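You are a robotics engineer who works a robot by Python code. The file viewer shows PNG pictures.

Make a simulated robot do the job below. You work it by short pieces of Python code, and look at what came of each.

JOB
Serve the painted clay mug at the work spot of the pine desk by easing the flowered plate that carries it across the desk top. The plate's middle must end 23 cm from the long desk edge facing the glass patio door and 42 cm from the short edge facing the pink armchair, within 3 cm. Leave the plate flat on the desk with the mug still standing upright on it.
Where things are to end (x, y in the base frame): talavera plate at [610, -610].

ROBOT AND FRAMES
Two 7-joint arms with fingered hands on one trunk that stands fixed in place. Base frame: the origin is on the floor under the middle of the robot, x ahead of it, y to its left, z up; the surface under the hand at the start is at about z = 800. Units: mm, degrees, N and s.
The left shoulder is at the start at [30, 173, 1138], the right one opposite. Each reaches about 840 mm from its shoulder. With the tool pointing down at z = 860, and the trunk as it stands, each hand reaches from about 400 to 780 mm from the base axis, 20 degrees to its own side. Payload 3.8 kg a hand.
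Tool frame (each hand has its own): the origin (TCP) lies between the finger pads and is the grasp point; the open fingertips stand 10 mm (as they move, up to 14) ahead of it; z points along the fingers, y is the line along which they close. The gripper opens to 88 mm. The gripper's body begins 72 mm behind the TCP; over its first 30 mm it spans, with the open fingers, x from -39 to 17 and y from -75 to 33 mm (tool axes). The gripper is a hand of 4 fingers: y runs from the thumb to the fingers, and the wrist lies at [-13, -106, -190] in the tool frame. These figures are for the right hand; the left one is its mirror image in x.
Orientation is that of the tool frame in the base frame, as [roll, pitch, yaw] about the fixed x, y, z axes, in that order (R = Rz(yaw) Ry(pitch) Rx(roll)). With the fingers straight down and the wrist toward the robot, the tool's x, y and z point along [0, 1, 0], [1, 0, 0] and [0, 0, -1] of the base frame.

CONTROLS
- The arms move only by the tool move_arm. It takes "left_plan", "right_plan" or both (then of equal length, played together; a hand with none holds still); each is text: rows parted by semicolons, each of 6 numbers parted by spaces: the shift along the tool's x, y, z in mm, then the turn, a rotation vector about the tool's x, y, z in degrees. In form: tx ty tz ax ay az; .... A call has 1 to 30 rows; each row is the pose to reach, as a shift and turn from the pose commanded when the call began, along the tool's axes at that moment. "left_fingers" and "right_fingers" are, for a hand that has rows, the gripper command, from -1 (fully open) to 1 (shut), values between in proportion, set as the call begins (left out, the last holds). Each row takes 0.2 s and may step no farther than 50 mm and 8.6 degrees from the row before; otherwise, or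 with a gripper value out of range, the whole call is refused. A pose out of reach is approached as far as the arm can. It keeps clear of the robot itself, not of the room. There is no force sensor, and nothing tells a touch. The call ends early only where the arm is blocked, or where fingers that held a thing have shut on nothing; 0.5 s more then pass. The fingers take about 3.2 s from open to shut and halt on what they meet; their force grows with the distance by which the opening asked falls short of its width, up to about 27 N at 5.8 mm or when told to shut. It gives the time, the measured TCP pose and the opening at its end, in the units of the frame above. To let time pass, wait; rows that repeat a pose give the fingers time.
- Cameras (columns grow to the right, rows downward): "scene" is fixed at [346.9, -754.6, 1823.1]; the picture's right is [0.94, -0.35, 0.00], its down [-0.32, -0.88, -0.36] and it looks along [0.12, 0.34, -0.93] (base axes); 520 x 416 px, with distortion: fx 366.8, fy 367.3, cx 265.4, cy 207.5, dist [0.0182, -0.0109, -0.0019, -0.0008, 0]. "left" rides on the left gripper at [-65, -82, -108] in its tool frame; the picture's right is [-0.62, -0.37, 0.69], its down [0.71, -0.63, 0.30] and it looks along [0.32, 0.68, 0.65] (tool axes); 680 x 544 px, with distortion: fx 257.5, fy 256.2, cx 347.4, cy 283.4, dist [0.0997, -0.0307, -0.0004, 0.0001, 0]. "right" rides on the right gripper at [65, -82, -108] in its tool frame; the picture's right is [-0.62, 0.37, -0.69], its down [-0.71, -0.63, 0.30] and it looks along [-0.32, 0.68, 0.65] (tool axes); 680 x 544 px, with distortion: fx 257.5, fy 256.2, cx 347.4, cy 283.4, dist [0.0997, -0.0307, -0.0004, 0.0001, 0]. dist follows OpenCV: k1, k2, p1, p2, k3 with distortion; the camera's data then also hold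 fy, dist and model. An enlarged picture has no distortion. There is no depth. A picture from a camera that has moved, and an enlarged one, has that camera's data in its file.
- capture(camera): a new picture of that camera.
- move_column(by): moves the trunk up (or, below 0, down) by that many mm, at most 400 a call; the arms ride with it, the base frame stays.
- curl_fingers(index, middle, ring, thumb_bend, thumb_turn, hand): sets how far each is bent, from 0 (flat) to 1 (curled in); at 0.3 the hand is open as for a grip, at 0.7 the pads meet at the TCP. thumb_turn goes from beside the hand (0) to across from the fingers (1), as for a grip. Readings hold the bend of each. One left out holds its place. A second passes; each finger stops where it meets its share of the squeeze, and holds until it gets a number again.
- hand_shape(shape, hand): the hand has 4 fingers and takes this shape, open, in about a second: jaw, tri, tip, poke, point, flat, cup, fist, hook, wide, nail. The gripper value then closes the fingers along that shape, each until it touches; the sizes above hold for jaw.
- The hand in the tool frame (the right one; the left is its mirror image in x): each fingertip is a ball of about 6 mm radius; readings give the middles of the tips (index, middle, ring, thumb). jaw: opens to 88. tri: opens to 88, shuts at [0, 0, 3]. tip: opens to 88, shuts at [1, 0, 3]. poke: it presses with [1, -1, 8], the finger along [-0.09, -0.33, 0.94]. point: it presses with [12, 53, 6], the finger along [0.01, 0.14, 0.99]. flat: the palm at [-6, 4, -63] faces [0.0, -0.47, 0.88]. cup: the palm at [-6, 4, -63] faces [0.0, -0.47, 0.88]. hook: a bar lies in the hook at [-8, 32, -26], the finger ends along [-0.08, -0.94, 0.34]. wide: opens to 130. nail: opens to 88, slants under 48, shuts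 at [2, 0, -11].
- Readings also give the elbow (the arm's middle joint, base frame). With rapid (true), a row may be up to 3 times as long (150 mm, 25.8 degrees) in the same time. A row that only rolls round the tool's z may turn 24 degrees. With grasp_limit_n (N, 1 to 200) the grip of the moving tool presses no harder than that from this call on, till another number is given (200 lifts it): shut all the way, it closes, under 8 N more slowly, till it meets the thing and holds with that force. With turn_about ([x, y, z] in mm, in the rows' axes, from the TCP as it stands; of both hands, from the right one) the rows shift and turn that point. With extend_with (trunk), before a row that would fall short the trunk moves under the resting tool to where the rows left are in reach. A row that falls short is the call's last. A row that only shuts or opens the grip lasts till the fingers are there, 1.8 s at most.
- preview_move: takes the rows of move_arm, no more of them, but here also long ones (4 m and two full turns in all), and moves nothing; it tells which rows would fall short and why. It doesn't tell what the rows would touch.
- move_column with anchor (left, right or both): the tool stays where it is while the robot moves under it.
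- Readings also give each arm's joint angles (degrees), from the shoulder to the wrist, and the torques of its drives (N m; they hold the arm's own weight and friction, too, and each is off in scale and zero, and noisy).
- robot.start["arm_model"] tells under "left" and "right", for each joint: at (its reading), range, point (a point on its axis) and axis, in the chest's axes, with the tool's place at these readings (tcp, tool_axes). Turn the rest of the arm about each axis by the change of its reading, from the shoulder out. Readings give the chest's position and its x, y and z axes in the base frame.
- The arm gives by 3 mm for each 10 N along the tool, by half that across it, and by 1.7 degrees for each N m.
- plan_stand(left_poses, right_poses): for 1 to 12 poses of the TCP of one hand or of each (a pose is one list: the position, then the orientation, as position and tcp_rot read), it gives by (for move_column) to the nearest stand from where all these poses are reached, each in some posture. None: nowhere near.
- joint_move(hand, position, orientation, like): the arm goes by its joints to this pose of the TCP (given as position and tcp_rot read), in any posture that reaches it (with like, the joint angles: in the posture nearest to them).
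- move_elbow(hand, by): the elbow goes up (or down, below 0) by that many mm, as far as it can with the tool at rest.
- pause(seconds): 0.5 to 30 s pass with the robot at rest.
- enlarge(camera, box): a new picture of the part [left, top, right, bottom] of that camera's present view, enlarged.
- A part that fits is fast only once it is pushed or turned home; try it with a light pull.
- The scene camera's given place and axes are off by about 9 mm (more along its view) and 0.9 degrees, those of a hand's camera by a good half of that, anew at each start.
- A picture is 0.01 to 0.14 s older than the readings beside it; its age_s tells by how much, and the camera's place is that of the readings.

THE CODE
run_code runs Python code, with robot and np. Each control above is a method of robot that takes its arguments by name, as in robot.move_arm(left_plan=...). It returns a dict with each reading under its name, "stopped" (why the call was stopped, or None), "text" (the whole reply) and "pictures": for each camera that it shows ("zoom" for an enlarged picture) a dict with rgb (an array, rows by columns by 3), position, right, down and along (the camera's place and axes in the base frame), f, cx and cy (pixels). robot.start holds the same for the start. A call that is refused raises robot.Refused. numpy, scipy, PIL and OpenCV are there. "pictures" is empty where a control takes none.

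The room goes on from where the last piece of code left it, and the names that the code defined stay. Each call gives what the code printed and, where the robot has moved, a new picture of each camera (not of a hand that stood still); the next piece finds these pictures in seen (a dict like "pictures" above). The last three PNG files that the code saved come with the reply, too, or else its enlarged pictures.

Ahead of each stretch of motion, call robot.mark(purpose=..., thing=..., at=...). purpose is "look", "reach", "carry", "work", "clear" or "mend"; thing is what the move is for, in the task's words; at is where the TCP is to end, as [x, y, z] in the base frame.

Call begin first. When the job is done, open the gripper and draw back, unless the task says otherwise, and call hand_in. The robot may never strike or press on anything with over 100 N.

Request:
begin()

```text
The code runs in /workdir/runs/start0.
time: 0.0
left_position: [468.1, -30.1, 1088.9]
left_tcp_rot: [180.0, 0.0, 90.0]
left_grip_width: 87.6
left_shape: jaw
left_bend: [0.3, 0.3, 0.3, 0.3, 0.97]
left_fingertips: [[-5.4, 48.6, 1.6], [7.8, 50.3, 3.5], [22.6, 50.1, -0.5], [-0.6, -50.2, 0.7]]
left_joint angles: [-84.1, 52.3, -70.9, 111.3, 36.7, 23.0, -2.9]
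left_joint torques: [-3.0, -5.6, -4.57, -5.73, 0.04, -0.3, -0.1]
left_elbow: [90.0, -8.4, 1401.8]
right_position: [299.1, -456.0, 1125.0]
right_tcp_rot: [-180.0, 0.0, 90.0]
right_grip_width: 87.8
right_shape: jaw
right_bend: [0.3, 0.3, 0.3, 0.3, 0.97]
right_fingertips: [[5.2, 49.4, 1.3], [-8.9, 50.1, 3.1], [-23.2, 50.1, -0.2], [0.0, -49.8, 0.1]]
right_joint angles: [47.7, -10.6, -4.5, 118.0, -151.4, -38.3, 103.6]
right_joint torques: [-0.8, -6.56, 1.34, -4.72, 0.34, 0.05, -0.04]
right_elbow: [15.6, -268.8, 1444.4]
trunk travel left (down, up): [-145.0, 445.0]
chest position: [0.7, 0.5, 1137.1]
chest axes: [[1.0, 0.0, -0.0002], [0.0, 1.0, 0.0002], [0.0002, -0.0002, 1.0]]
at 0 s; pictures: scene, right, left
```

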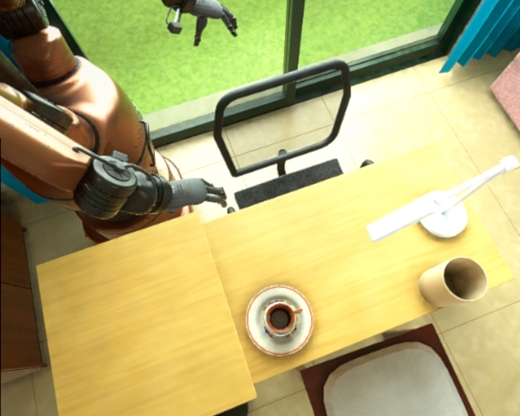

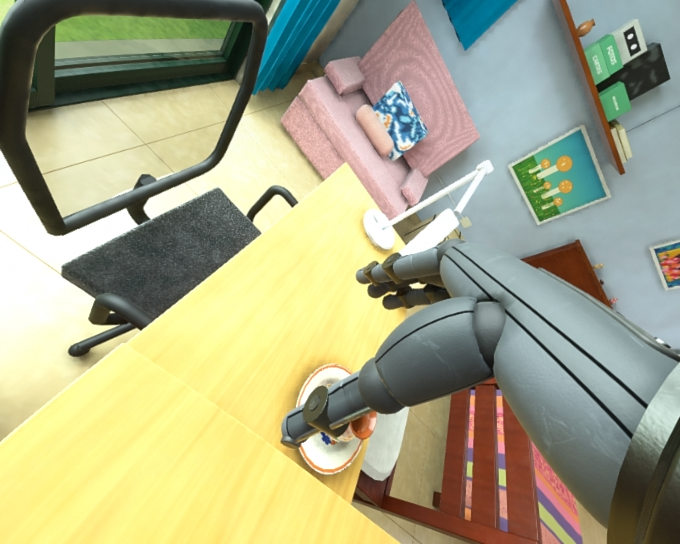

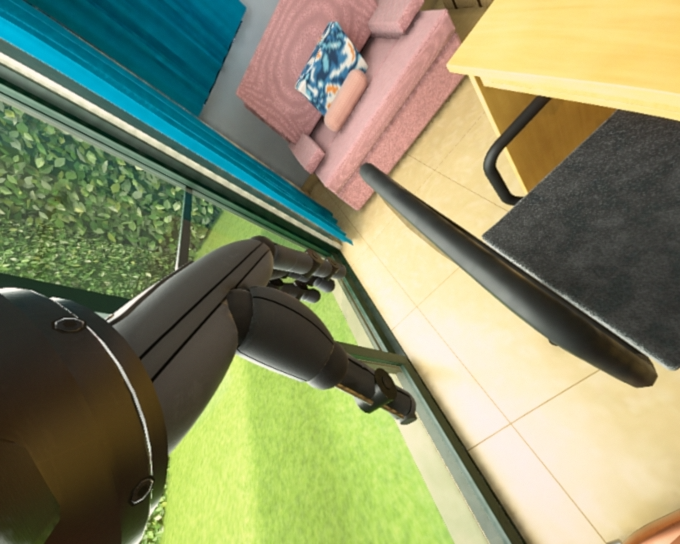

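```python
import numpy as np, cv2
from PIL import Image
print(robot.start.keys())
for k,v in robot.start['pictures'].items():
    print(k,{a:(b if a!='rgb' else b.shape) for a,b in v.items()})
print(robot.start['arm_model'])
z=robot.enlarge(camera='scene',box=[230,275,330,365])
print({a:(b if a!='rgb' else b.shape) for a,b in z['pictures']['zoom'].items()})
Z1=z['pictures']['zoom']
z=robot.enlarge(camera='right',box=[270,350,410,490])
Z2=z['pictures']['zoom']
z=robot.enlarge(camera='scene',box=[180,120,520,416])
Z3=z['pictures']['zoom']
```

```text
dict_keys(['stopped', 'text', 'time', 'left_position', 'left_tcp_rot', 'left_grip_width', 'left_shape', 'left_bend', 'left_fingertips', 'left_joint angles', 'left_joint torques', 'left_elbow', 'right_position', 'right_tcp_rot', 'right_grip_width', 'right_shape', 'right_bend', 'right_fingertips', 'right_joint angles', 'right_joint torques', 'right_elbow', 'trunk travel left (down, up)', 'chest position', 'chest axes', 'pictures', 'arm_model'])
scene {'position': array([ 346.9, -754.6, 1823.1]), 'right': array([ 0.9376, -0.3476,  0.    ]), 'down': array([-0.3246, -0.8756, -0.3576]), 'along': array([ 0.1243,  0.3353, -0.9339]), 'f': 366.8, 'cx': 265.4, 'cy': 207.5, 'fy': 367.3, 'dist': array([ 0.0182, -0.0109, -0.0019, -0.0008,  0.    ]), 'model': 'radial', 'age_s': 0.034, 'rgb': (416, 520, 3)}
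right {'position': array([ 216.8, -390.9, 1233.4]), 'right': array([ 0.3674, -0.6201,  0.6932]), 'down': array([-0.629 , -0.7147, -0.3061]), 'along': array([ 0.6852, -0.3236, -0.6526]), 'f': 257.5, 'cx': 347.4, 'cy': 283.4, 'fy': 256.2, 'dist': array([ 0.0997, -0.0307, -0.0004,  0.0001,  0.    ]), 'model': 'radial', 'age_s': 0.029, 'rgb': (544, 680, 3)}
left {'position': array([ 387.3,  -96.4, 1197.4]), 'right': array([-0.3692, -0.6188, -0.6934]), 'down': array([-0.6299,  0.7152, -0.3028]), 'along': array([ 0.6833,  0.325 , -0.6539]), 'f': 257.5, 'cx': 347.4, 'cy': 283.4, 'fy': 256.2, 'dist': array([ 0.0997, -0.0307, -0.0004,  0.0001,  0.    ]), 'model': 'radial', 'age_s': 0.039, 'rgb': (544, 680, 3)}
{'left': {'at': [-84.15, 52.27, -70.91, 111.31, 36.74, 22.98, -2.88], 'range': [[-129.0, 129.0], [-84.0, 118.0], [-147.0, 147.0], [2.0, 147.0], [-164.0, 164.0], [-115.0, 115.0], [-172.0, 172.0]], 'point': [[29.8, 119.4, -148.3], [29.8, 173.6, 0.2], [37.6, 122.4, 81.9], [89.9, -3.5, 265.2], [187.3, -21.5, 242.8], [362.5, -17.5, 141.5], [404.7, -17.5, 85.7]], 'axis': [[-0.0002, 0.343, 0.9393], [0.9948, 0.0958, -0.0348], [-0.0805, 0.5291, -0.8447], [0.2663, 0.8281, 0.4933], [-0.8656, -0.0198, 0.5004], [-0.0404, 0.9987, -0.0303], [-0.602, -0.0001, 0.7985]], 'slides': [False, False, False, False, False, False, False], 'tcp': [468.5, -30.1, -48.2], 'tool_axes': [[-0.0002, 1.0, 0.0], [1.0, 0.0002, 0.0002], [0.0002, 0.0, -1.0]]}, 'right': {'at': [47.72, -10.58, -4.5, 117.96, -151.45, -38.33, 103.65], 'range': [[-129.0, 129.0], [-84.0, 118.0], [-147.0, 147.0], [2.0, 147.0], [-164.0, 164.0], [-115.0, 115.0], [-172.0, 172.0]], 'point': [[29.8, -119.1, -148.3], [29.8, -173.3, 0.3], [17.9, -193.5, 94.1], [11.3, -268.9, 309.7], [73.5, -346.1, 287.2], [192.7, -468.1, 178.3], [234.8, -468.1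, 122.4]], 'axis': [[0.0002, 0.3428, -0.9394], [0.7398, 0.632, 0.2307], [-0.1237, -0.2093, 0.97], [0.7895, 0.5715, 0.224], [0.589, -0.6028, -0.5382], [-0.776, -0.2358, -0.5851], [0.6021, -0.0001, -0.7985]], 'slides': [False, False, False, False, False, False, False], 'tcp': [298.7, -455.5, -11.5], 'tool_axes': [[0.0002, 1.0, 0.0], [1.0, -0.0002, 0.0003], [0.0003, 0.0, -1.0]]}}
{'position': array([ 346.9, -754.6, 1823.1]), 'right': array([ 0.9376, -0.3476,  0.    ]), 'down': array([-0.3246, -0.8756, -0.3576]), 'along': array([ 0.1243,  0.3353, -0.9339]), 'f': 1704.8, 'cx': 192.0, 'cy': -313.6, 'age_s': 0.034, 'rgb': (417, 520, 3)}
at 0 s; pictures: 002_zoom.png, 003_zoom.png, 004_zoom.png
```

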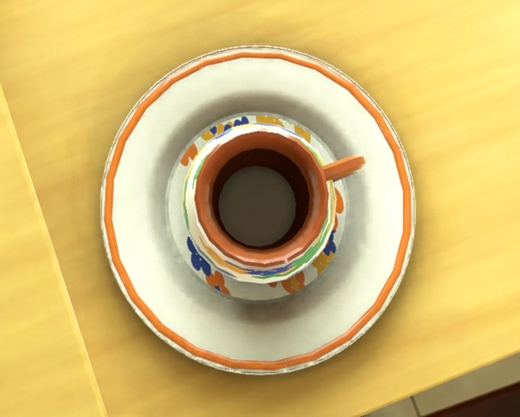

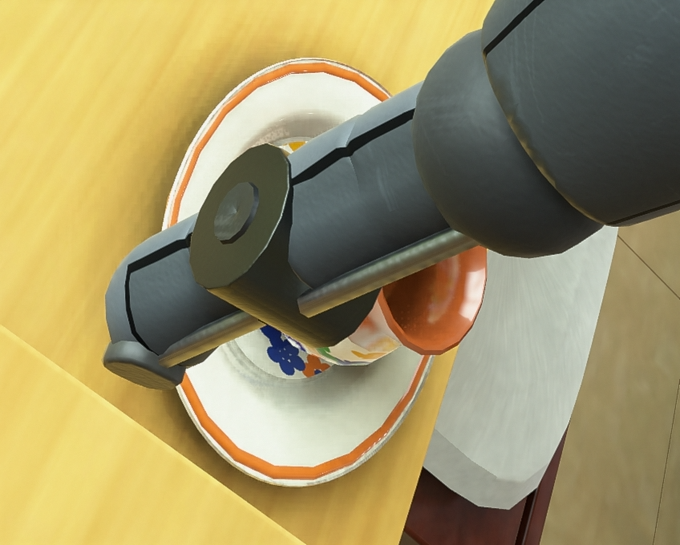

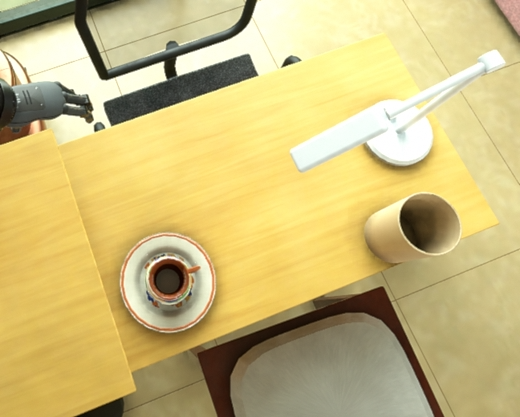

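```python
def ray(c,uv):
    u,v=uv
    K=np.array([[c['f'],0,c['cx']],[0,c.get('fy',c['f']),c['cy']],[0,0,1.]])
    if 'dist' in c:
        p=cv2.undistortPoints(np.array([[[u,v]]],float),K,np.array(c['dist']))[0,0]
    else: p=((u-c['cx'])/c['f'],(v-c['cy'])/c.get('fy',c['f']))
    d=c['right']*p[0]+c['down']*p[1]+c['along']
    return np.array(c['position']),d/np.linalg.norm(d)
def onz(c,uv,z):
    o,d=ray(c,uv); return o+d*(z-o[2])/d[2]
def tri(*obs):
    A=np.zeros((3,3));b=np.zeros(3);R=[]
    for c,uv in obs:
        o,d=ray(c,uv);M=np.eye(3)-np.outer(d,d);A+=M;b+=M@o;R.append((o,M))
    p=np.linalg.solve(A,b)
    return p.round(1),[round(float(np.linalg.norm(M@(p-o))),1) for o,M in R]
def proj(c,P):
    P=np.atleast_2d(P)-c['position']
    q=np.stack([P@c['right'],P@c['down'],P@c['along']],1)
    K=np.array([[c['f'],0,c['cx']],[0,c.get('fy',c['f']),c['cy']],[0,0,1.]])
    return cv2.projectPoints(q.astype(float),np.zeros(3),np.zeros(3),K,np.array(c.get('dist',np.zeros(5))))[0][:,0]
S0=robot.start['pictures']['scene'];R0=robot.start['pictures']['right'];L0=robot.start['pictures']['left']
for n,c in (('s',S0),('r',R0),('l',L0)):
    Image.fromarray(c['rgb']).resize((c['rgb'].shape[1]*2,c['rgb'].shape[0]*2),Image.LANCZOS).save(n+'.png')
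```

```text
at 0 s; pictures: s.png, r.png, l.png
```

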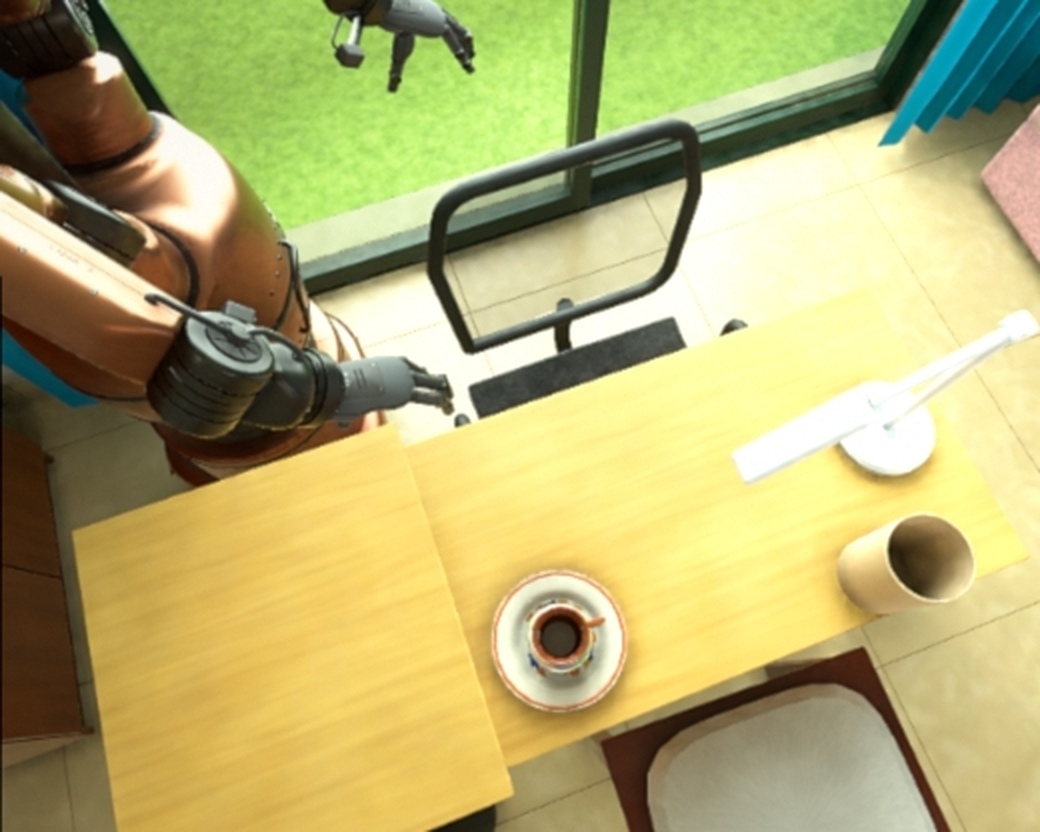

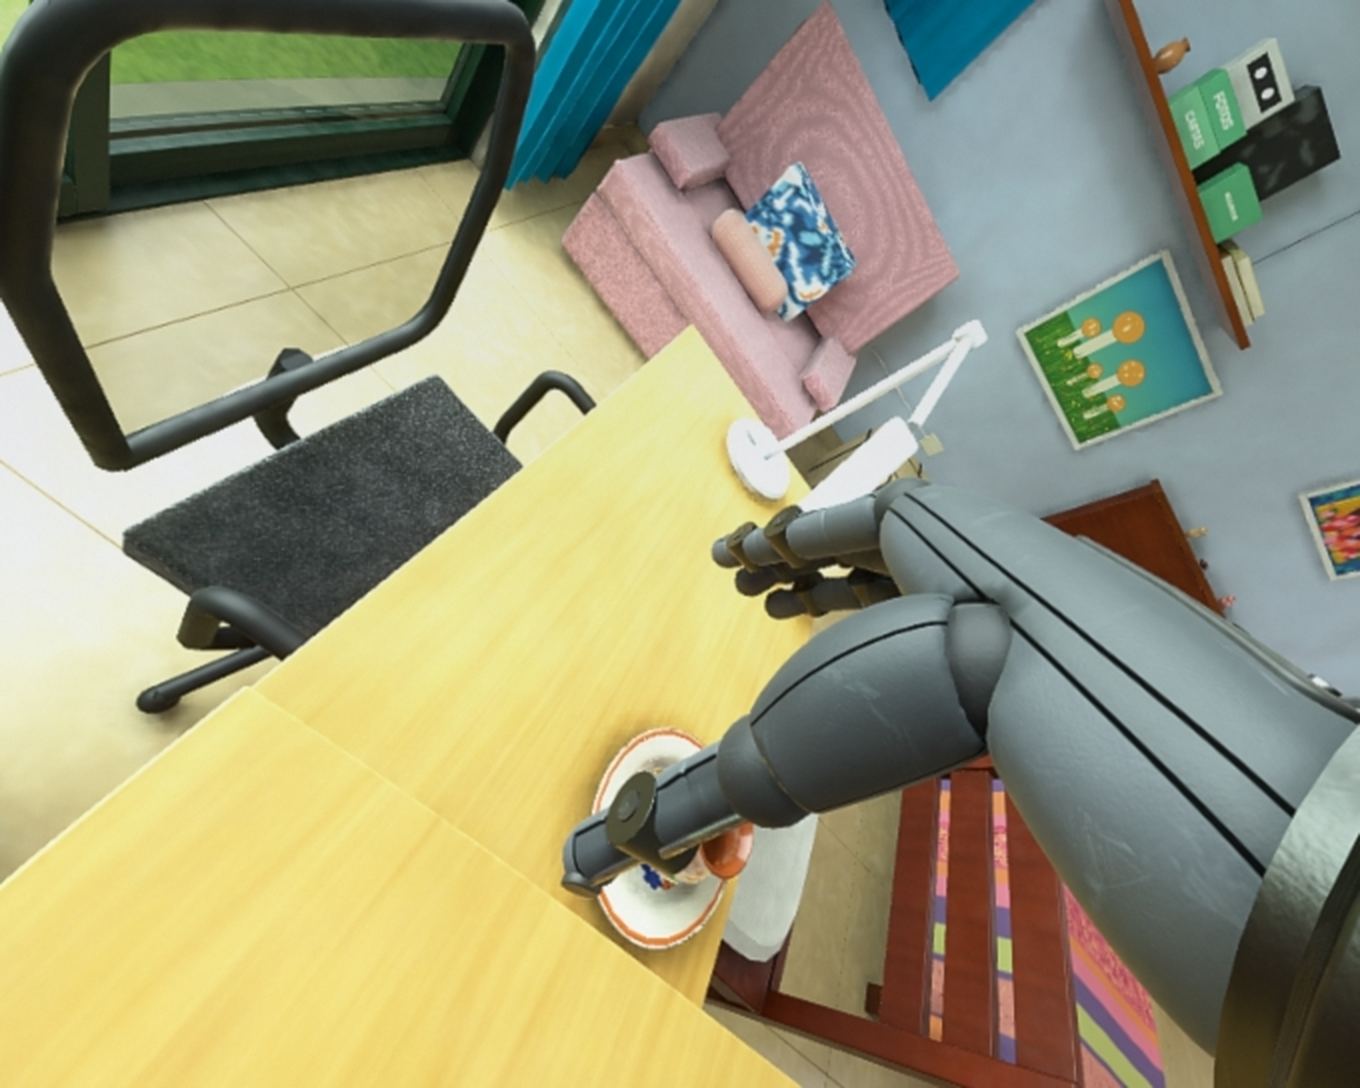

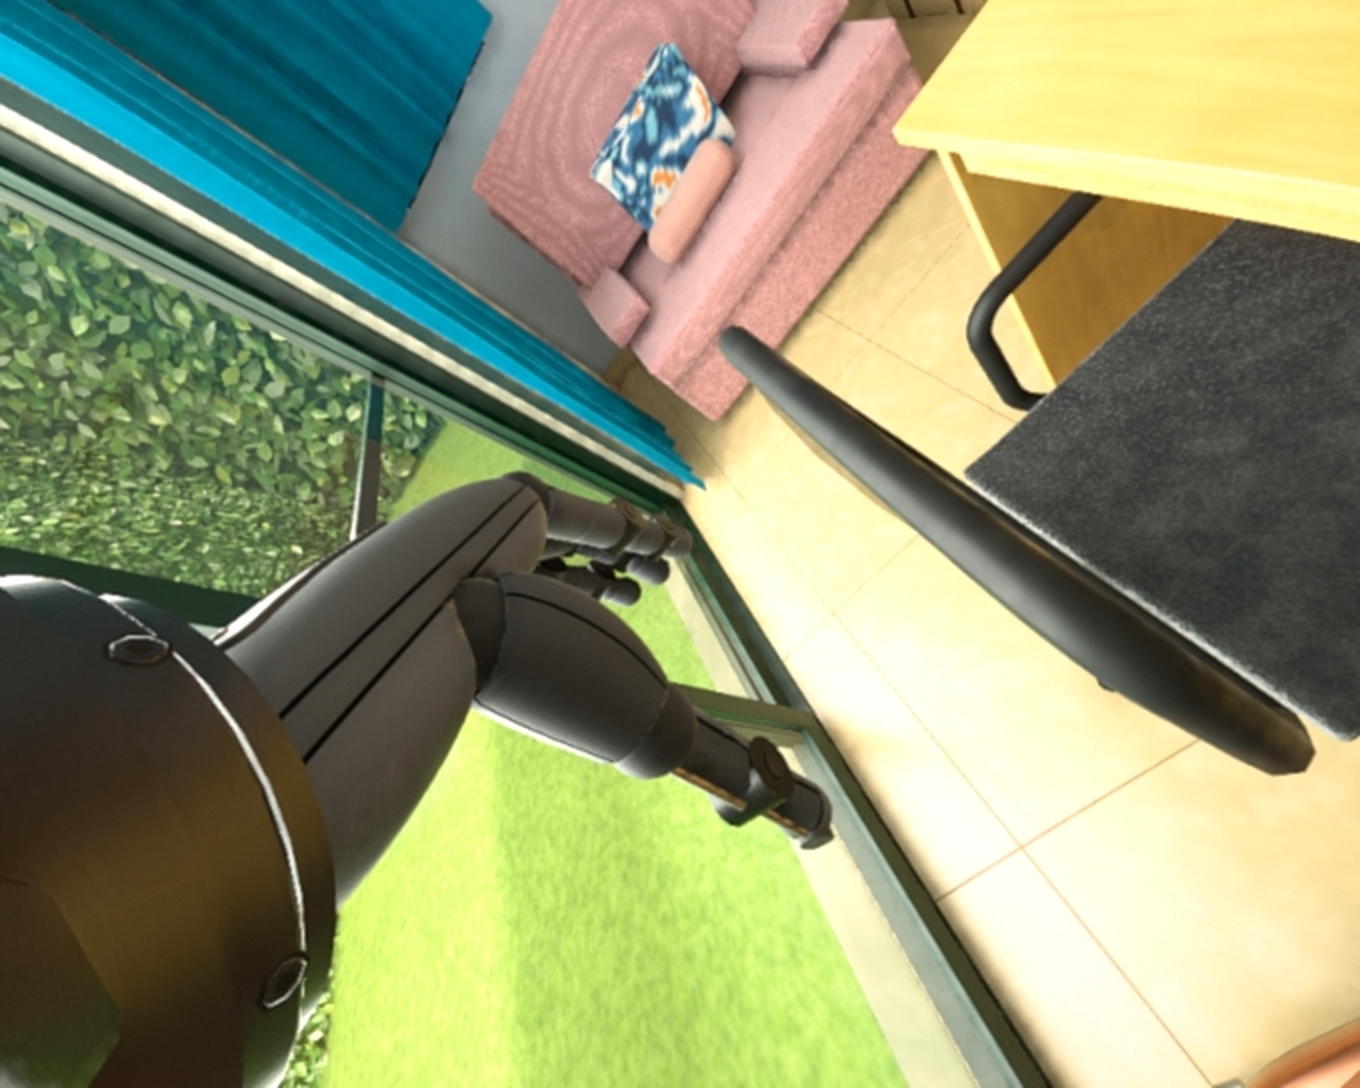

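```python
def zoom(cam,box): return robot.enlarge(camera=cam,box=box)['pictures']['zoom']
A1=zoom('scene',[400,115,500,195]);A2=zoom('right',[300,130,420,226]);A3=zoom('left',[400,20,520,116])
```

```text
at 0 s; pictures: 005_zoom.png, 006_zoom.png, 007_zoom.png
```

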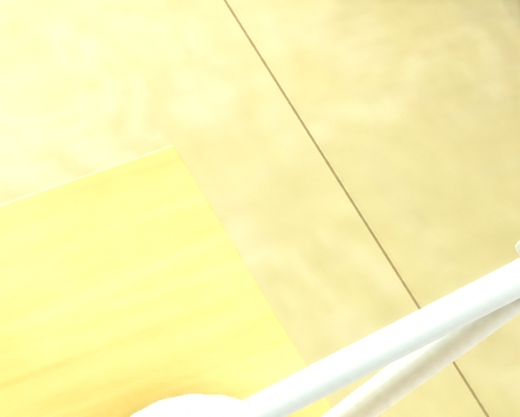

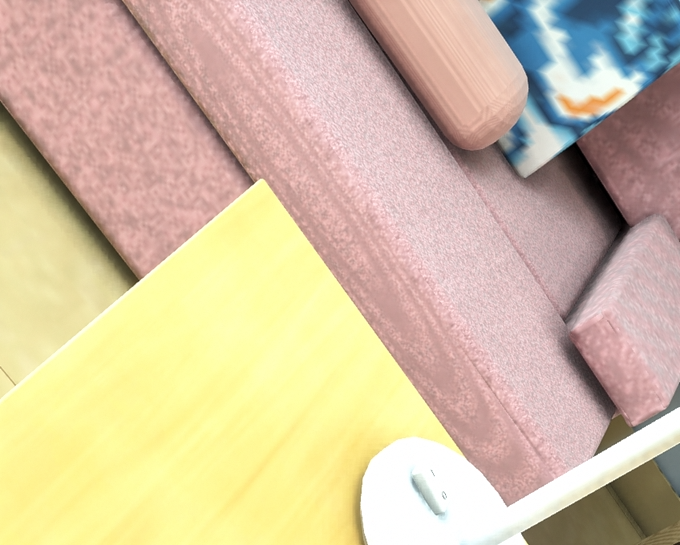

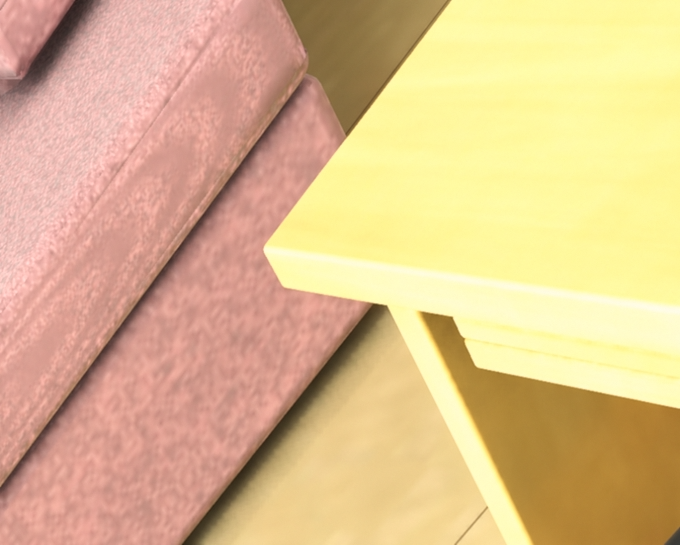

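```python
B1=zoom('scene',[160,175,260,255]);B2=zoom('right',[70,300,190,396]);B3=zoom('scene',[200,336,300,416])
```

```text
at 0 s; pictures: 008_zoom.png, 009_zoom.png, 010_zoom.png
```

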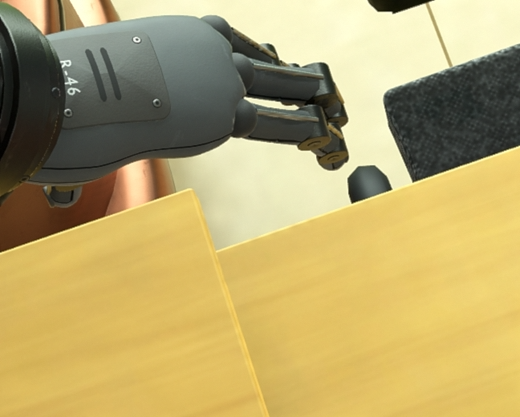

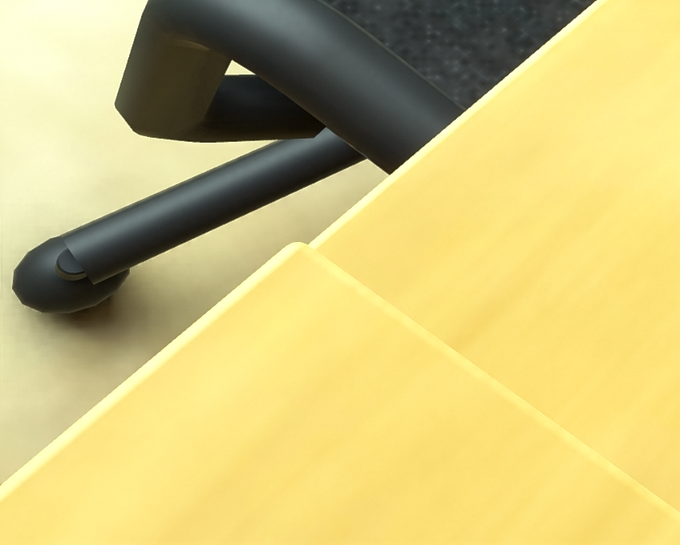

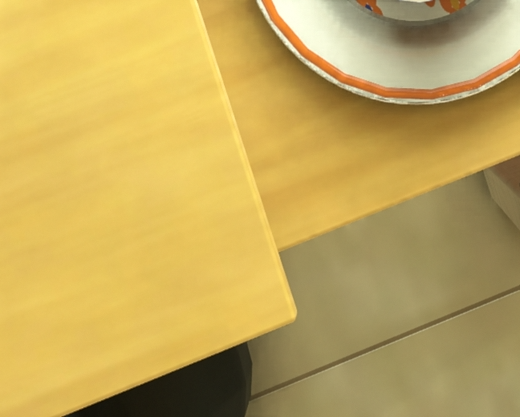

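```python
print('far corner',tri((A1,(174,145)),(A2,(262,179)),(A3,(264,247))))
print(' s+r',tri((A1,(174,145)),(A2,(262,179))),' s+l',tri((A1,(174,145)),(A3,(264,247))),' r+l',tri((A2,(262,179)),(A3,(264,247))))
print('raised corner',tri((B1,(191,188)),(B2,(299,241))))
for z in (740,760,780,800):
    print(z,[onz(c,uv,z).round(0)[:2] for c,uv in [(A1,(174,145)),(B1,(217,251)),(B1,(520,146)),(B2,(310,245)),(B2,(596,0)),(B3,(279,252)),(B3,(520,155)),(S0,(514,278)),(B3,(297,320)),(B1,(191,188))]])
from scipy.optimize import least_squares
def fitcircle(obs,x0):
    def res(x):
        r=[]
        for c,pts in obs:
            for uv in pts:
                p=onz(c,uv,x[2]); r.append(np.hypot(p[0]-x[0],p[1]-x[1])-x[3])
        return r
    s=least_squares(res,x0); return s.x.round(1),np.round(s.fun,1)
rimS=[(255,45),(99,207),(416,208),(258,375),(145,93),(369,93),(141,322),(372,324)]
rimR=[(310,58),(163,222),(305,487),(432,362),(180,400),(230,463),(380,452),(210,118),(380,85)]
print(fitcircle([(Z1,rimS),(Z2,rimR)],[420,-740,800,100]))
mugS=[(260,131),(195,197),(328,197),(262,263)]
mugR=[(487,260),(430,355),(380,300),(470,330),(400,342)]
print(fitcircle([(Z1,mugS),(Z2,mugR)],[420,-740,850,40]))
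```

```text
far corner (array([1045.2, -380.3,  799.6]), [17.1, 2.6, 14.7])
 s+r (array([1061.4, -373.8,  793.8]), [8.7, 8.7])  s+l (array([1044.3, -379.7,  802.1]), [15.9, 15.9])  r+l (array([1019.6, -380.8,  806.2]), [3.9, 3.9])
raised corner (array([ 286.3, -378.4,  909.3]), [9.6, 9.6])
740 [array([1104., -345.]), array([ 288., -346.]), array([ 480., -345.]), array([ 311., -382.]), array([ 402., -381.]), array([ 286., -828.]), array([ 420., -829.]), array([1098., -828.]), array([ 285., -860.]), array([ 285., -302.])]
760 [array([1090., -352.]), array([ 289., -353.]), array([ 478., -353.]), array([ 307., -382.]), array([ 395., -382.]), array([ 288., -827.]), array([ 418., -827.]), array([1084., -826.]), array([ 286., -858.]), array([ 286., -310.])]
780 [array([1076., -360.]), array([ 290., -361.]), array([ 476., -361.]), array([ 303., -383.]), array([ 387., -382.]), array([ 289., -825.]), array([ 417., -826.]), array([1070., -825.]), array([ 287., -857.]), array([ 287., -319.])]
800 [array([1062., -367.]), array([ 291., -369.]), array([ 473., -368.]), array([ 299., -383.]), array([ 380., -382.]), array([ 290., -824.]), array([ 416., -824.]), array([1056., -823.]), array([ 288., -855.]), array([ 288., -327.])]
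(array([ 396.9, -705.3,  826.3,   88.8]), array([ 7. , -6.8,  7.1, -6.8, -0.1, 10.2, -9.2, -0.2, -8.9,  0.4,  5.6,
        0.5,  5.3,  5.6,  4.9, -5.1, -9.5]))
(array([ 397.9, -704.3,  894.8,   37.7]), array([ 0.9, -8.5,  3.3, -9. , -1.6,  5.5,  0.4,  4.2,  4.8]))
at 0 s; pictures: none, as the robot has not moved
```

```python
C1=zoom('scene',[155,0,255,80])
from scipy.spatial.transform import Rotation as Rot
def Rm(rpy): return Rot.from_euler('xyz',rpy,degrees=True).as_matrix()
st=robot.start
for h,c in (('left',C1),('right',B1)):
    T=np.array(st[h+'_fingertips'])@Rm(st[h+'_tcp_rot']).T+st[h+'_position']
    print(h,T.round(1),proj(c,T).round(1))
C2=zoom('scene',[205,110,385,254])
C3=zoom('right',[20,130,320,370])
```

```text
left [[ 516.7  -35.5 1087.3]
 [ 518.4  -22.3 1085.4]
 [ 518.2   -7.5 1089.4]
 [ 417.9  -30.7 1088.2]] [[390.1 225.1]
 [385.3 207.9]
 [374.9 180.3]
 [195.1 271. ]]
right [[ 348.5 -450.8 1123.7]
 [ 349.2 -464.9 1121.9]
 [ 349.2 -479.2 1125.2]
 [ 249.3 -456.  1124.9]] [[284.5 128. ]
 [297.6 160.2]
 [307.7 189.2]
 [ 43.7 220.9]]
at 0 s; pictures: 011_zoom.png, 012_zoom.png, 013_zoom.png
```

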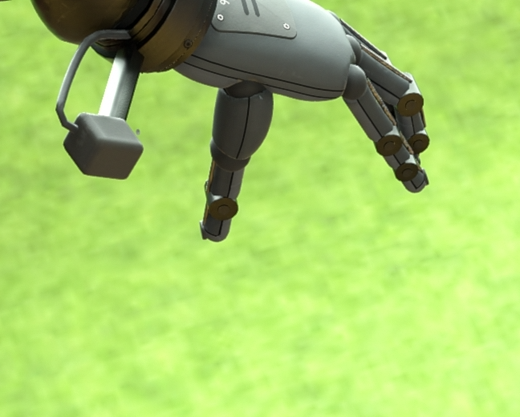

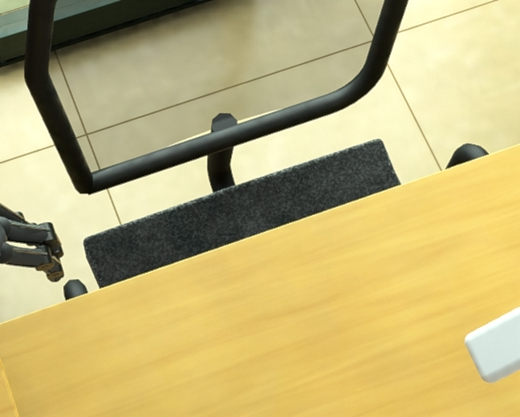

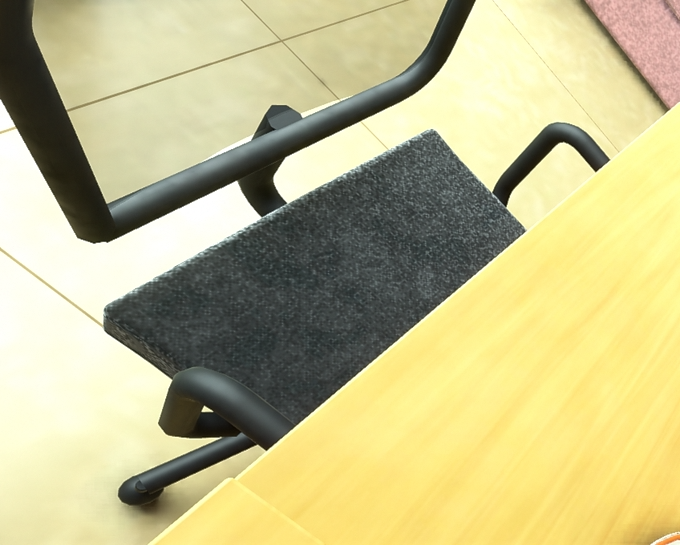

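```python
def adj(c,x):
    R=Rot.from_rotvec(np.radians(x[3:6])).as_matrix()
    d=dict(c); d['position']=c['position']+x[:3]
    for k in('right','down','along'): d[k]=R@c[k]
    return d
pts=[ # (init, fixed mask, obs)
 ([417.9,-30.7,1088.2],[1,1,1],[(0,C1,(215,230))]),
 ([516.7,-35.5,1087.3],[1,1,1],[(0,C1,(416,183))]),
 ([1030,-380,800],[0,0,0],[(0,A1,(174,145)),(1,A2,(262,179)),(2,A3,(264,247))]),
 ([280,-380,900],[0,0,0],[(0,B1,(191,188)),(1,B2,(299,241))]),
 ([850,-200,480],[0,0,0],[(0,C2,(381,140)),(1,C3,(432,129)),(2,L0,(483,235))]),
 ([450,-200,480],[0,0,0],[(0,C2,(84,238)),(1,C3,(105,307))]),
 ([500,200,0],[0,0,1],[(0,C2,(86,134)),(2,L0,(511,423.5))]),
 ([1100,200,0],[0,0,1],[(0,C2,(373,41)),(1,C3,(281,41)),(2,L0,(416.5,306))]),
]
def res(x):
    cams=[x[0:6],x[6:12],x[12:18]];r=[]
    for i,s in enumerate((1,.55,.55)): r+=list(cams[i][:3]/(7*s))+list(cams[i][3:]/(.7*s))
    k=18
    for init,fx,obs in pts:
        P=x[k:k+3];k+=3
        r+=list((P-init)*np.array(fx)/1.0)
        for ci,c,uv in obs:
            o,d=ray(adj(c,cams[ci]),uv);v=P-o;v/=np.linalg.norm(v)
            r+=list(np.cross(d,v)/0.0015)
    for obs in ([(0,Z1,rimS),(1,Z2,rimR)],[(0,Z1,mugS),(1,Z2,mugR)]):
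        C=x[k:k+4];k+=4
        for ci,c,uvs in obs:
            for uv in uvs:
                p=onz(adj(c,cams[ci]),uv,C[2]);r.append((np.hypot(*(p[:2]-C[:2]))-C[3])/1.2)
    # desk's long edge
    P=x[24:27];sl=x[k]
    for ci,c,uv in [(0,B1,(217,251)),(0,B1,(520,146)),(1,B2,(310,245)),(1,B2,(596,0)),(2,A3,(680,306)),(1,A2,(0,398))]:
        p=onz(adj(c,cams[ci]),uv,P[2]);r.append((p[1]-P[1]-sl*(p[0]-P[0]))/1.5)
    return np.array(r)
x0=np.r_[np.zeros(18),np.concatenate([p[0] for p in pts]),[390,-720,820,90],[390,-720,890,38],0.]
s=least_squares(res,x0,diff_step=None,x_scale='jac');X=s.x
np.set_printoptions(suppress=True,precision=2,linewidth=150)
print(X[:18].reshape(3,6));print(X[18:42].reshape(-1,3));print(X[42:]);print(s.fun.round(1))
SC=X[:6]
for nm,c,uv,z in [('back edge',B3,(279,252),X[26]),('back edge',B3,(520,155),X[26]),('back corner',S0,(514,278),X[26]),('raised',B3,(297,320),X[29]),('raised',Z1,(0,85),X[29]),('raised',Z1,(105,417),X[29]),('lampbase',S0,(443,216),815),('vase',S0,(440,285),800)]:
    print(nm,onz(adj(c,SC),uv,z))
```

```text
[[-7.74 -1.74 -4.73 -0.57  0.47  0.15]
 [-0.8   1.08 -2.23  0.01  0.1  -0.15]
 [-0.6   2.19  4.85 -0.12  0.17  0.54]]
[[ 417.69  -30.72 1088.16]
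 [ 517.16  -35.67 1087.25]
 [1038.26 -381.53  795.13]
 [ 278.17 -382.32  898.58]
 [ 854.75 -185.9   467.21]
 [ 410.32 -184.7   470.38]
 [ 508.79  219.91    0.  ]
 [1112.98  218.73    0.01]]
[ 389.98 -712.53  815.86   88.97  389.57 -712.56  888.48   34.21    0.  ]
[-1.1 -0.2 -0.7 -0.8  0.7  0.2 -0.2  0.3 -0.6  0.   0.3 -0.4 -0.2  0.6  1.3 -0.3  0.4  1.4 -0.2 -0.  -0.   0.1 -0.2 -0.2  0.5 -0.2 -0.1  0.2  0.5
  0.5  0.  -0.  -0.  -0.3  0.1 -0.2  0.3  0.6  0.5 -0.3 -0.6 -0.1 -0.  -0.  -0.   0.2 -0.2 -0.1 -0.1  0.1 -0.   0.   0.  -0.   0.2  0.7  0.4 -0.5
 -0.3 -0.5  0.4 -0.1  0.3 -0.   0.  -0.  -0.2  0.1  0.   0.1 -0.1  0.   0.   0.   0.   0.  -0.2 -0.1  0.   0.1  0.   0.   0.   0.   0.  -0.5 -0.3
  0.2 -0.3 -0.  -0.1  0.7  0.1 -0.   0.3  0.2  0.1 -0.1  0.5  0.7 -0.3  0.   0.3 -0.6 -0.3  0.2 -0.6  0.4 -0.6 -0.1 -0.8  0.4  0.6 -1.   0.3 -0.1
 -0.  -0.   0.6 -0.   0.2 -0.2  0.1  0.   0.2]
back edge [ 273.76 -836.03  795.13]
back edge [ 399.66 -836.21  795.13]
back corner [1036.7  -833.15  795.13]
raised [ 278.77 -855.66  898.58]
raised [ 279.53 -612.37  898.58]
raised [ 278.58 -784.44  898.58]
lampbase [ 933.06 -609.36  815.  ]
vase [ 834.54 -779.72  800.  ]
at 0 s; pictures: none, as the robot has not moved
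```

```python
H1=zoom('scene',[60,120,240,264]);H2=zoom('scene',[140,155,240,235]);H3=zoom('scene',[158,0,244,68])
```

```text
at 0 s; pictures: 014_zoom.png, 015_zoom.png, 016_zoom.png
```

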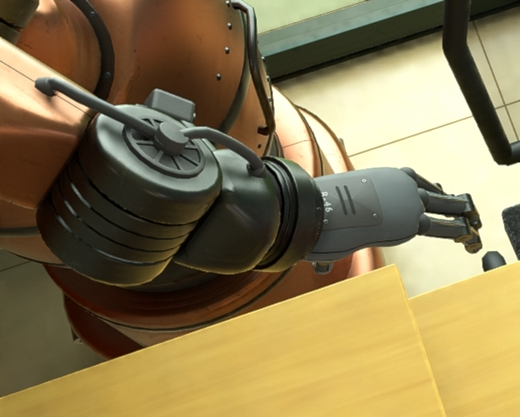

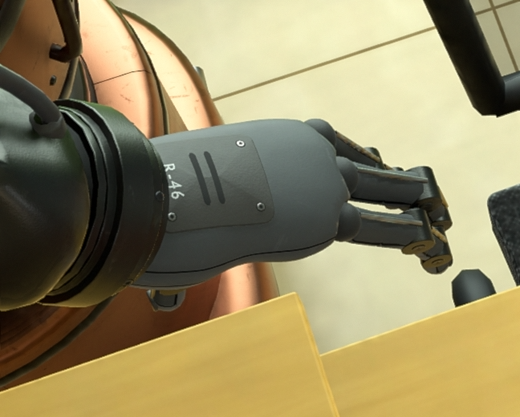

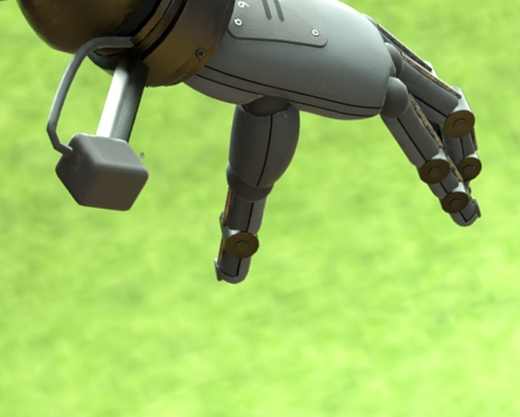

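```python
LC=X[12:18];RC=X[6:12]
RL=Rm(st['left_tcp_rot']);PL=np.array(st['left_position']);RR=Rm(st['right_tcp_rot']);PR=np.array(st['right_position'])
for nm,a,b in [('tCMC',(266,105),(490,635)),('tMCP',(250,182),(655,735)),('tIP',(240,238),(750,785)),('ttip',(233,268),(803,815)),('iMCP',(390,97),(520,505)),('iPIP',(430,163),(622,530)),('iDIP',(452,195),(662,538))]:
    p,e=tri((adj(H3,SC),a),(L0,np.array(b)/2)); print(nm,((p-PL)@RL)*[-1,1,1],e)
ax=np.array([0,-.602,-.7985]);W=np.array([-13,-106,-190.]);e1=np.array([1.,0,0]);e2=np.cross(ax,e1)
def ringpts(s,r): 
    t=np.linspace(0,2*np.pi,36);return W-ax*s+r*(np.outer(np.cos(t),e1)+np.outer(np.sin(t),e2))
for nm,c,P,R,m in (('a',H1,PR,RR,1),('b',H2,PR,RR,1),('c',H3,PL,RL,-1)):
    im=cv2.resize(c['rgb'],None,fx=2,fy=2)
    for s_,r,col in ((100,32,(255,0,0)),(80,34,(0,0,255)),(50,34,(255,0,255))):
        q=proj(adj(c,SC),(ringpts(s_,r)*[m,1,1])@R.T+P)*2
        cv2.polylines(im,[q.astype(np.int32)],False,col,1)
    for p in (W,[65,-82,-108]):
        q=proj(adj(c,SC),(np.array(p)*[m,1,1])@R.T+P)[0]*2;cv2.circle(im,tuple(int(v) for v in q),4,(255,0,0),-1)
    Image.fromarray(im).save(nm+'.png')
```

```text
tCMC [ 12.5 -23.9 -78.6] [3.9, 3.9]
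tMCP [ 14.2 -37.7 -50.6] [1.6, 1.6]
tIP [ 14.8 -45.9 -28.8] [0.8, 0.8]
ttip [ 12.8 -50.7 -13.2] [1.3, 1.3]
iMCP [ 10.4  24.3 -65.2] [3.7, 3.7]
iPIP [ 10.6  36.3 -30.6] [2.6, 2.6]
iDIP [ 10.5  43.8 -11.5] [2.6, 2.6]
at 0 s; pictures: a.png, b.png, c.png
```

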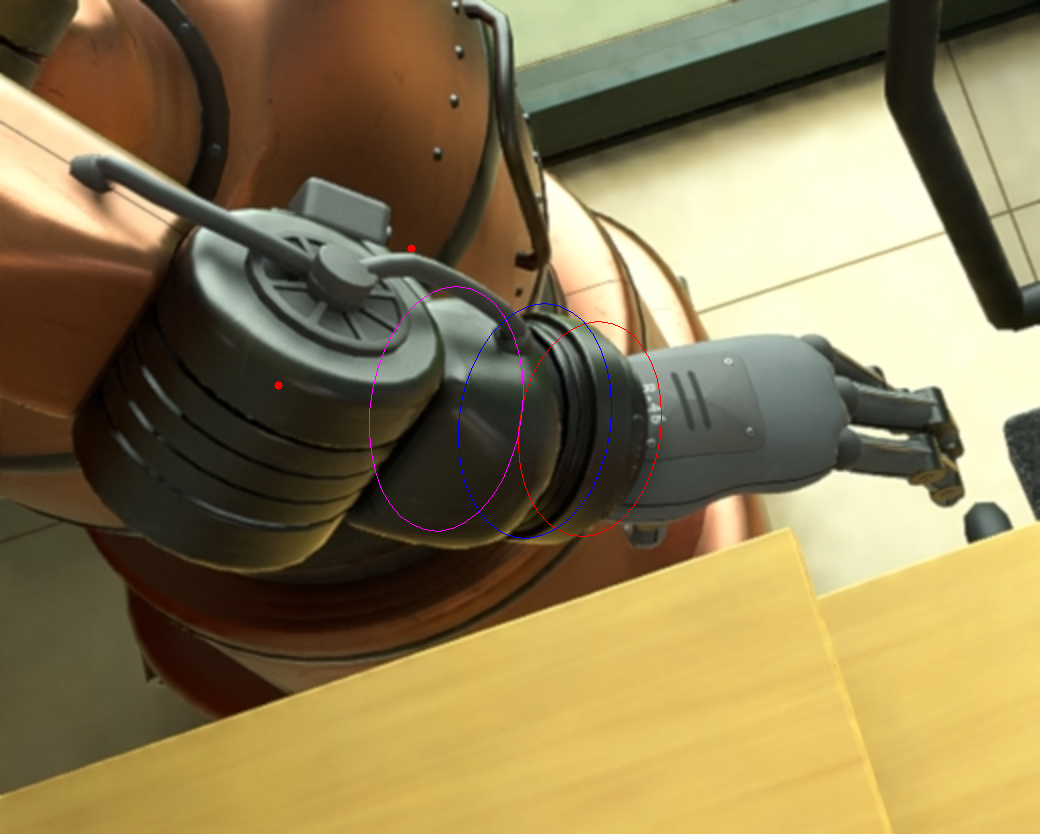

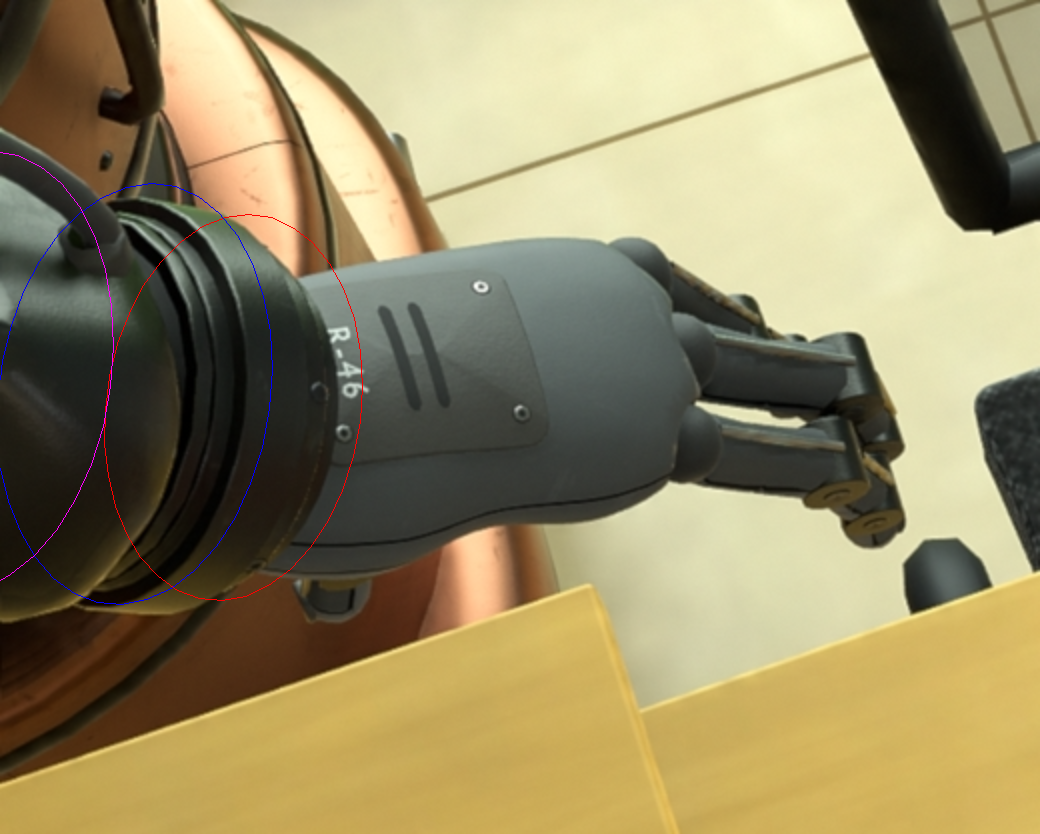

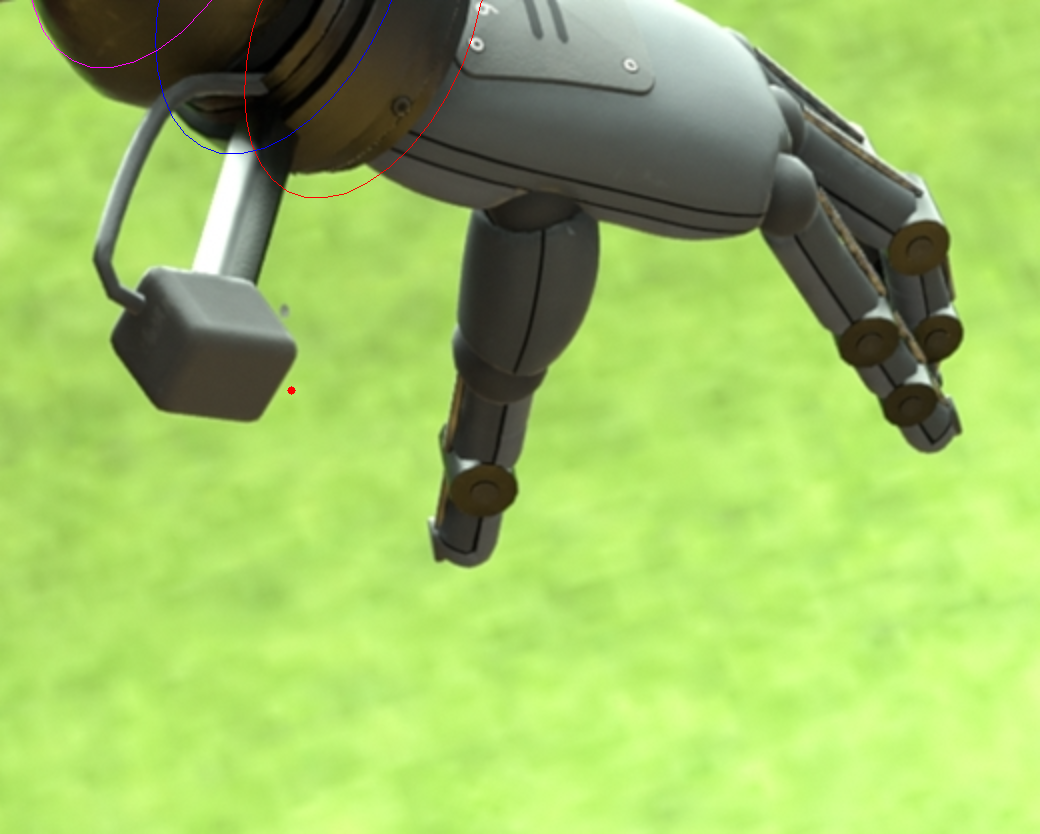

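```python
def chain(ps,rs,n=6):
    o=[]
    for a,b,ra,rb in zip(ps[:-1],ps[1:],rs[:-1],rs[1:]):
        for t in np.linspace(0,1,n): o.append(np.r_[np.array(a)*(1-t)+np.array(b)*t,ra*(1-t)+rb*t])
    return np.array(o)
def rotx_about(S,c,deg):
    S=S.copy();S[:,:3]=(S[:,:3]-c)@Rot.from_euler('x',deg,degrees=True).as_matrix().T+c;return S
def hand(tdeg=0,fdeg=0):
    th=chain([(4,-22,-72),(3,-28,-55),(2,-35,-38),(1,-45,-15),(0,-50,0.5)],[11,13,9,8,6])
    th=rotx_about(th,np.array([4,-22,-72]),-tdeg)
    f=[chain([(7,24,-61),(6,37,-27),(6,45,-9),(5,49.4,1.5)],[9,7.5,7,6]),
       chain([(-9,24,-62),(-9,46,-32),(-9,50,-11),(-9,50,3)],[9,7.5,7,6]),
       chain([(-26,22,-63),(-25,45,-35),(-24,50,-13),(-23,50,0)],[9,7.5,7,6])]
    f=[rotx_about(k,np.array([0,24,-61]),-fdeg) for k in f]
    palm=np.vstack([chain([(x,-45,-108),(x,-25,-92),(x,14,-68)],[17,16,13],8) for x in (-23,-15,-7,1)])
    ring=np.vstack([np.c_[ringpts(s_,r),np.zeros(36)] for s_,r in ((94,32),(80,33),(65,33),(50,38),(30,42))]+[np.r_[W,52][None]])
    cam=np.vstack([[[68,-89,-115,19]],chain([(15,-68,-118),(60,-86,-116)],[7,7])])
    return dict(thumb=th,index=f[0],middle=f[1],ringf=f[2],palm=palm,cuff=ring,cam=cam)
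PC=np.array([390,-712.5]);ZD=795.5
def clear(Hd,R,P,pc=PC):
    o={}
    for k,S in Hd.items():
        q=S[:,:3]@R.T+P;r=S[:,3]
        dx=q[:,0]-279;dz=q[:,2]-899
        cab=np.where((dx>0)|(dz>0),np.hypot(np.maximum(dx,0),np.maximum(dz,0)),np.maximum(dx,dz))-r
        rr=np.hypot(*(q[:,:2]-pc).T)
        m=np.minimum(np.hypot(np.maximum(rr-35,0),np.maximum(q[:,2]-889,0)),np.hypot(np.maximum(rr-43,0),np.maximum(q[:,2]-860,0)))-r
        o[k]=(cab.min(),m.min(),(q[:,2]-r).min()-ZD)
    return o
def pose(Hd,V,lean,zc=810,gap=0,pc=PC,dz=0):
    a=Hd['thumb'][-1,:3];b=Hd['index'][-1,:3];L=np.linalg.norm(b-a);y=(b-a)/L
    x=np.array([1.,0,0]);x-=y*(x@y);x/=np.linalg.norm(x);F=np.c_[x,y,np.cross(x,y)]
    v=np.radians(V);d=np.array([np.cos(v),np.sin(v),0]);G=np.c_[d,[d[1],-d[0],0],[0,0,-1]]
    R=G@Rot.from_euler('x',np.degrees(dz/L),degrees=True).as_matrix()@Rot.from_euler('y',-lean,degrees=True).as_matrix()@F.T
    mid=np.r_[pc,zc]-d*(np.sqrt(95**2-L*L/4)+gap)
    return R,mid-R@((a+b)/2),np.degrees(np.arcsin(L/190))
out=[]
for td in (0,8,16,24,32):
  for fd in (-16,-8,0,10,20,30):
    Hd=hand(td,fd)
    for V in range(20,61,5):
      for lean in range(-5,21,3):
        R,P,al=pose(Hd,V,lean,gap=6);c1=clear(Hd,R,P)
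        R,P2,al=pose(Hd,V,lean,gap=-2);c2=clear(Hd,R,P2)
        cab=min(v[0] for v in c1.values());mg=min(v[1] for v in c2.values())
        reach=np.linalg.norm(R@W+P-[30,-173,1138])
        if V-al<24.5-4: out.append((min(cab,mg),cab,mg,reach,td,fd,V,lean,al))
out=np.array(sorted(out,reverse=True))
print(out[out[:,3]<605][:15]);print(out[(out[:,4]==0)&(out[:,5]==0)][:10])
```

```text
[[ 12.08  12.08  12.8  602.03   8.    20.    55.    10.    35.37]
 [ 11.15  11.15  14.5  601.7   24.    30.    50.    10.    31.31]
 [ 11.15  11.15  11.76 597.67  24.    30.    50.    13.    31.31]
 [ 10.98  10.98  15.23 594.79  16.    20.    50.    10.    31.64]
 [ 10.98  10.98  12.32 590.84  16.    20.    50.    13.    31.64]
 [ 10.93  10.93  16.84 589.82   8.    10.    50.    10.    31.73]
 [ 10.93  10.93  12.61 585.98   8.    10.    50.    13.    31.73]
 [ 10.32  10.32  10.58 563.39  16.    -8.    40.    19.    21.48]
 [ 10.18  10.18  12.81 604.77   0.    20.    55.     7.    39.13]
 [ 10.12  10.18  10.12 599.94   0.    20.    55.    10.    39.13]
 [ 10.1   10.1   11.28 586.76  32.    30.    45.    16.    27.6 ]
 [  9.94   9.94  11.42 580.36  24.    20.    45.    16.    27.94]
 [  9.91   9.91  15.18 575.9    8.     0.    45.    13.    28.  ]
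 [  9.91   9.91  10.85 573.3    8.     0.    45.    16.    28.  ]
 [  9.88  12.08   9.88 597.33   8.    20.    55.    13.    35.37]]
[[  7.99   8.35   7.99 572.89   0.     0.    45.    16.    31.59]
 [  7.99   8.79   7.99 579.65   0.     0.    50.    16.    31.59]
 [  7.78   7.78  12.34 583.04   0.     0.    50.    13.    31.59]
 [  7.64   7.64  12.34 575.4    0.     0.    45.    13.    31.59]
 [  7.56   7.56  16.6  586.75   0.     0.    50.    10.    31.59]
 [  7.37   7.37  16.6  578.22   0.     0.    45.    10.    31.59]
 [  7.2    7.2   20.07 590.75   0.     0.    50.     7.    31.59]
 [  6.43   6.43  12.34 568.48   0.     0.    40.    13.    31.59]
 [  6.43   6.43   7.99 566.91   0.     0.    40.    16.    31.59]
 [  6.3    6.3    7.99 551.95   0.     0.    20.    16.    31.59]]
at 0 s; pictures: none, as the robot has not moved
```

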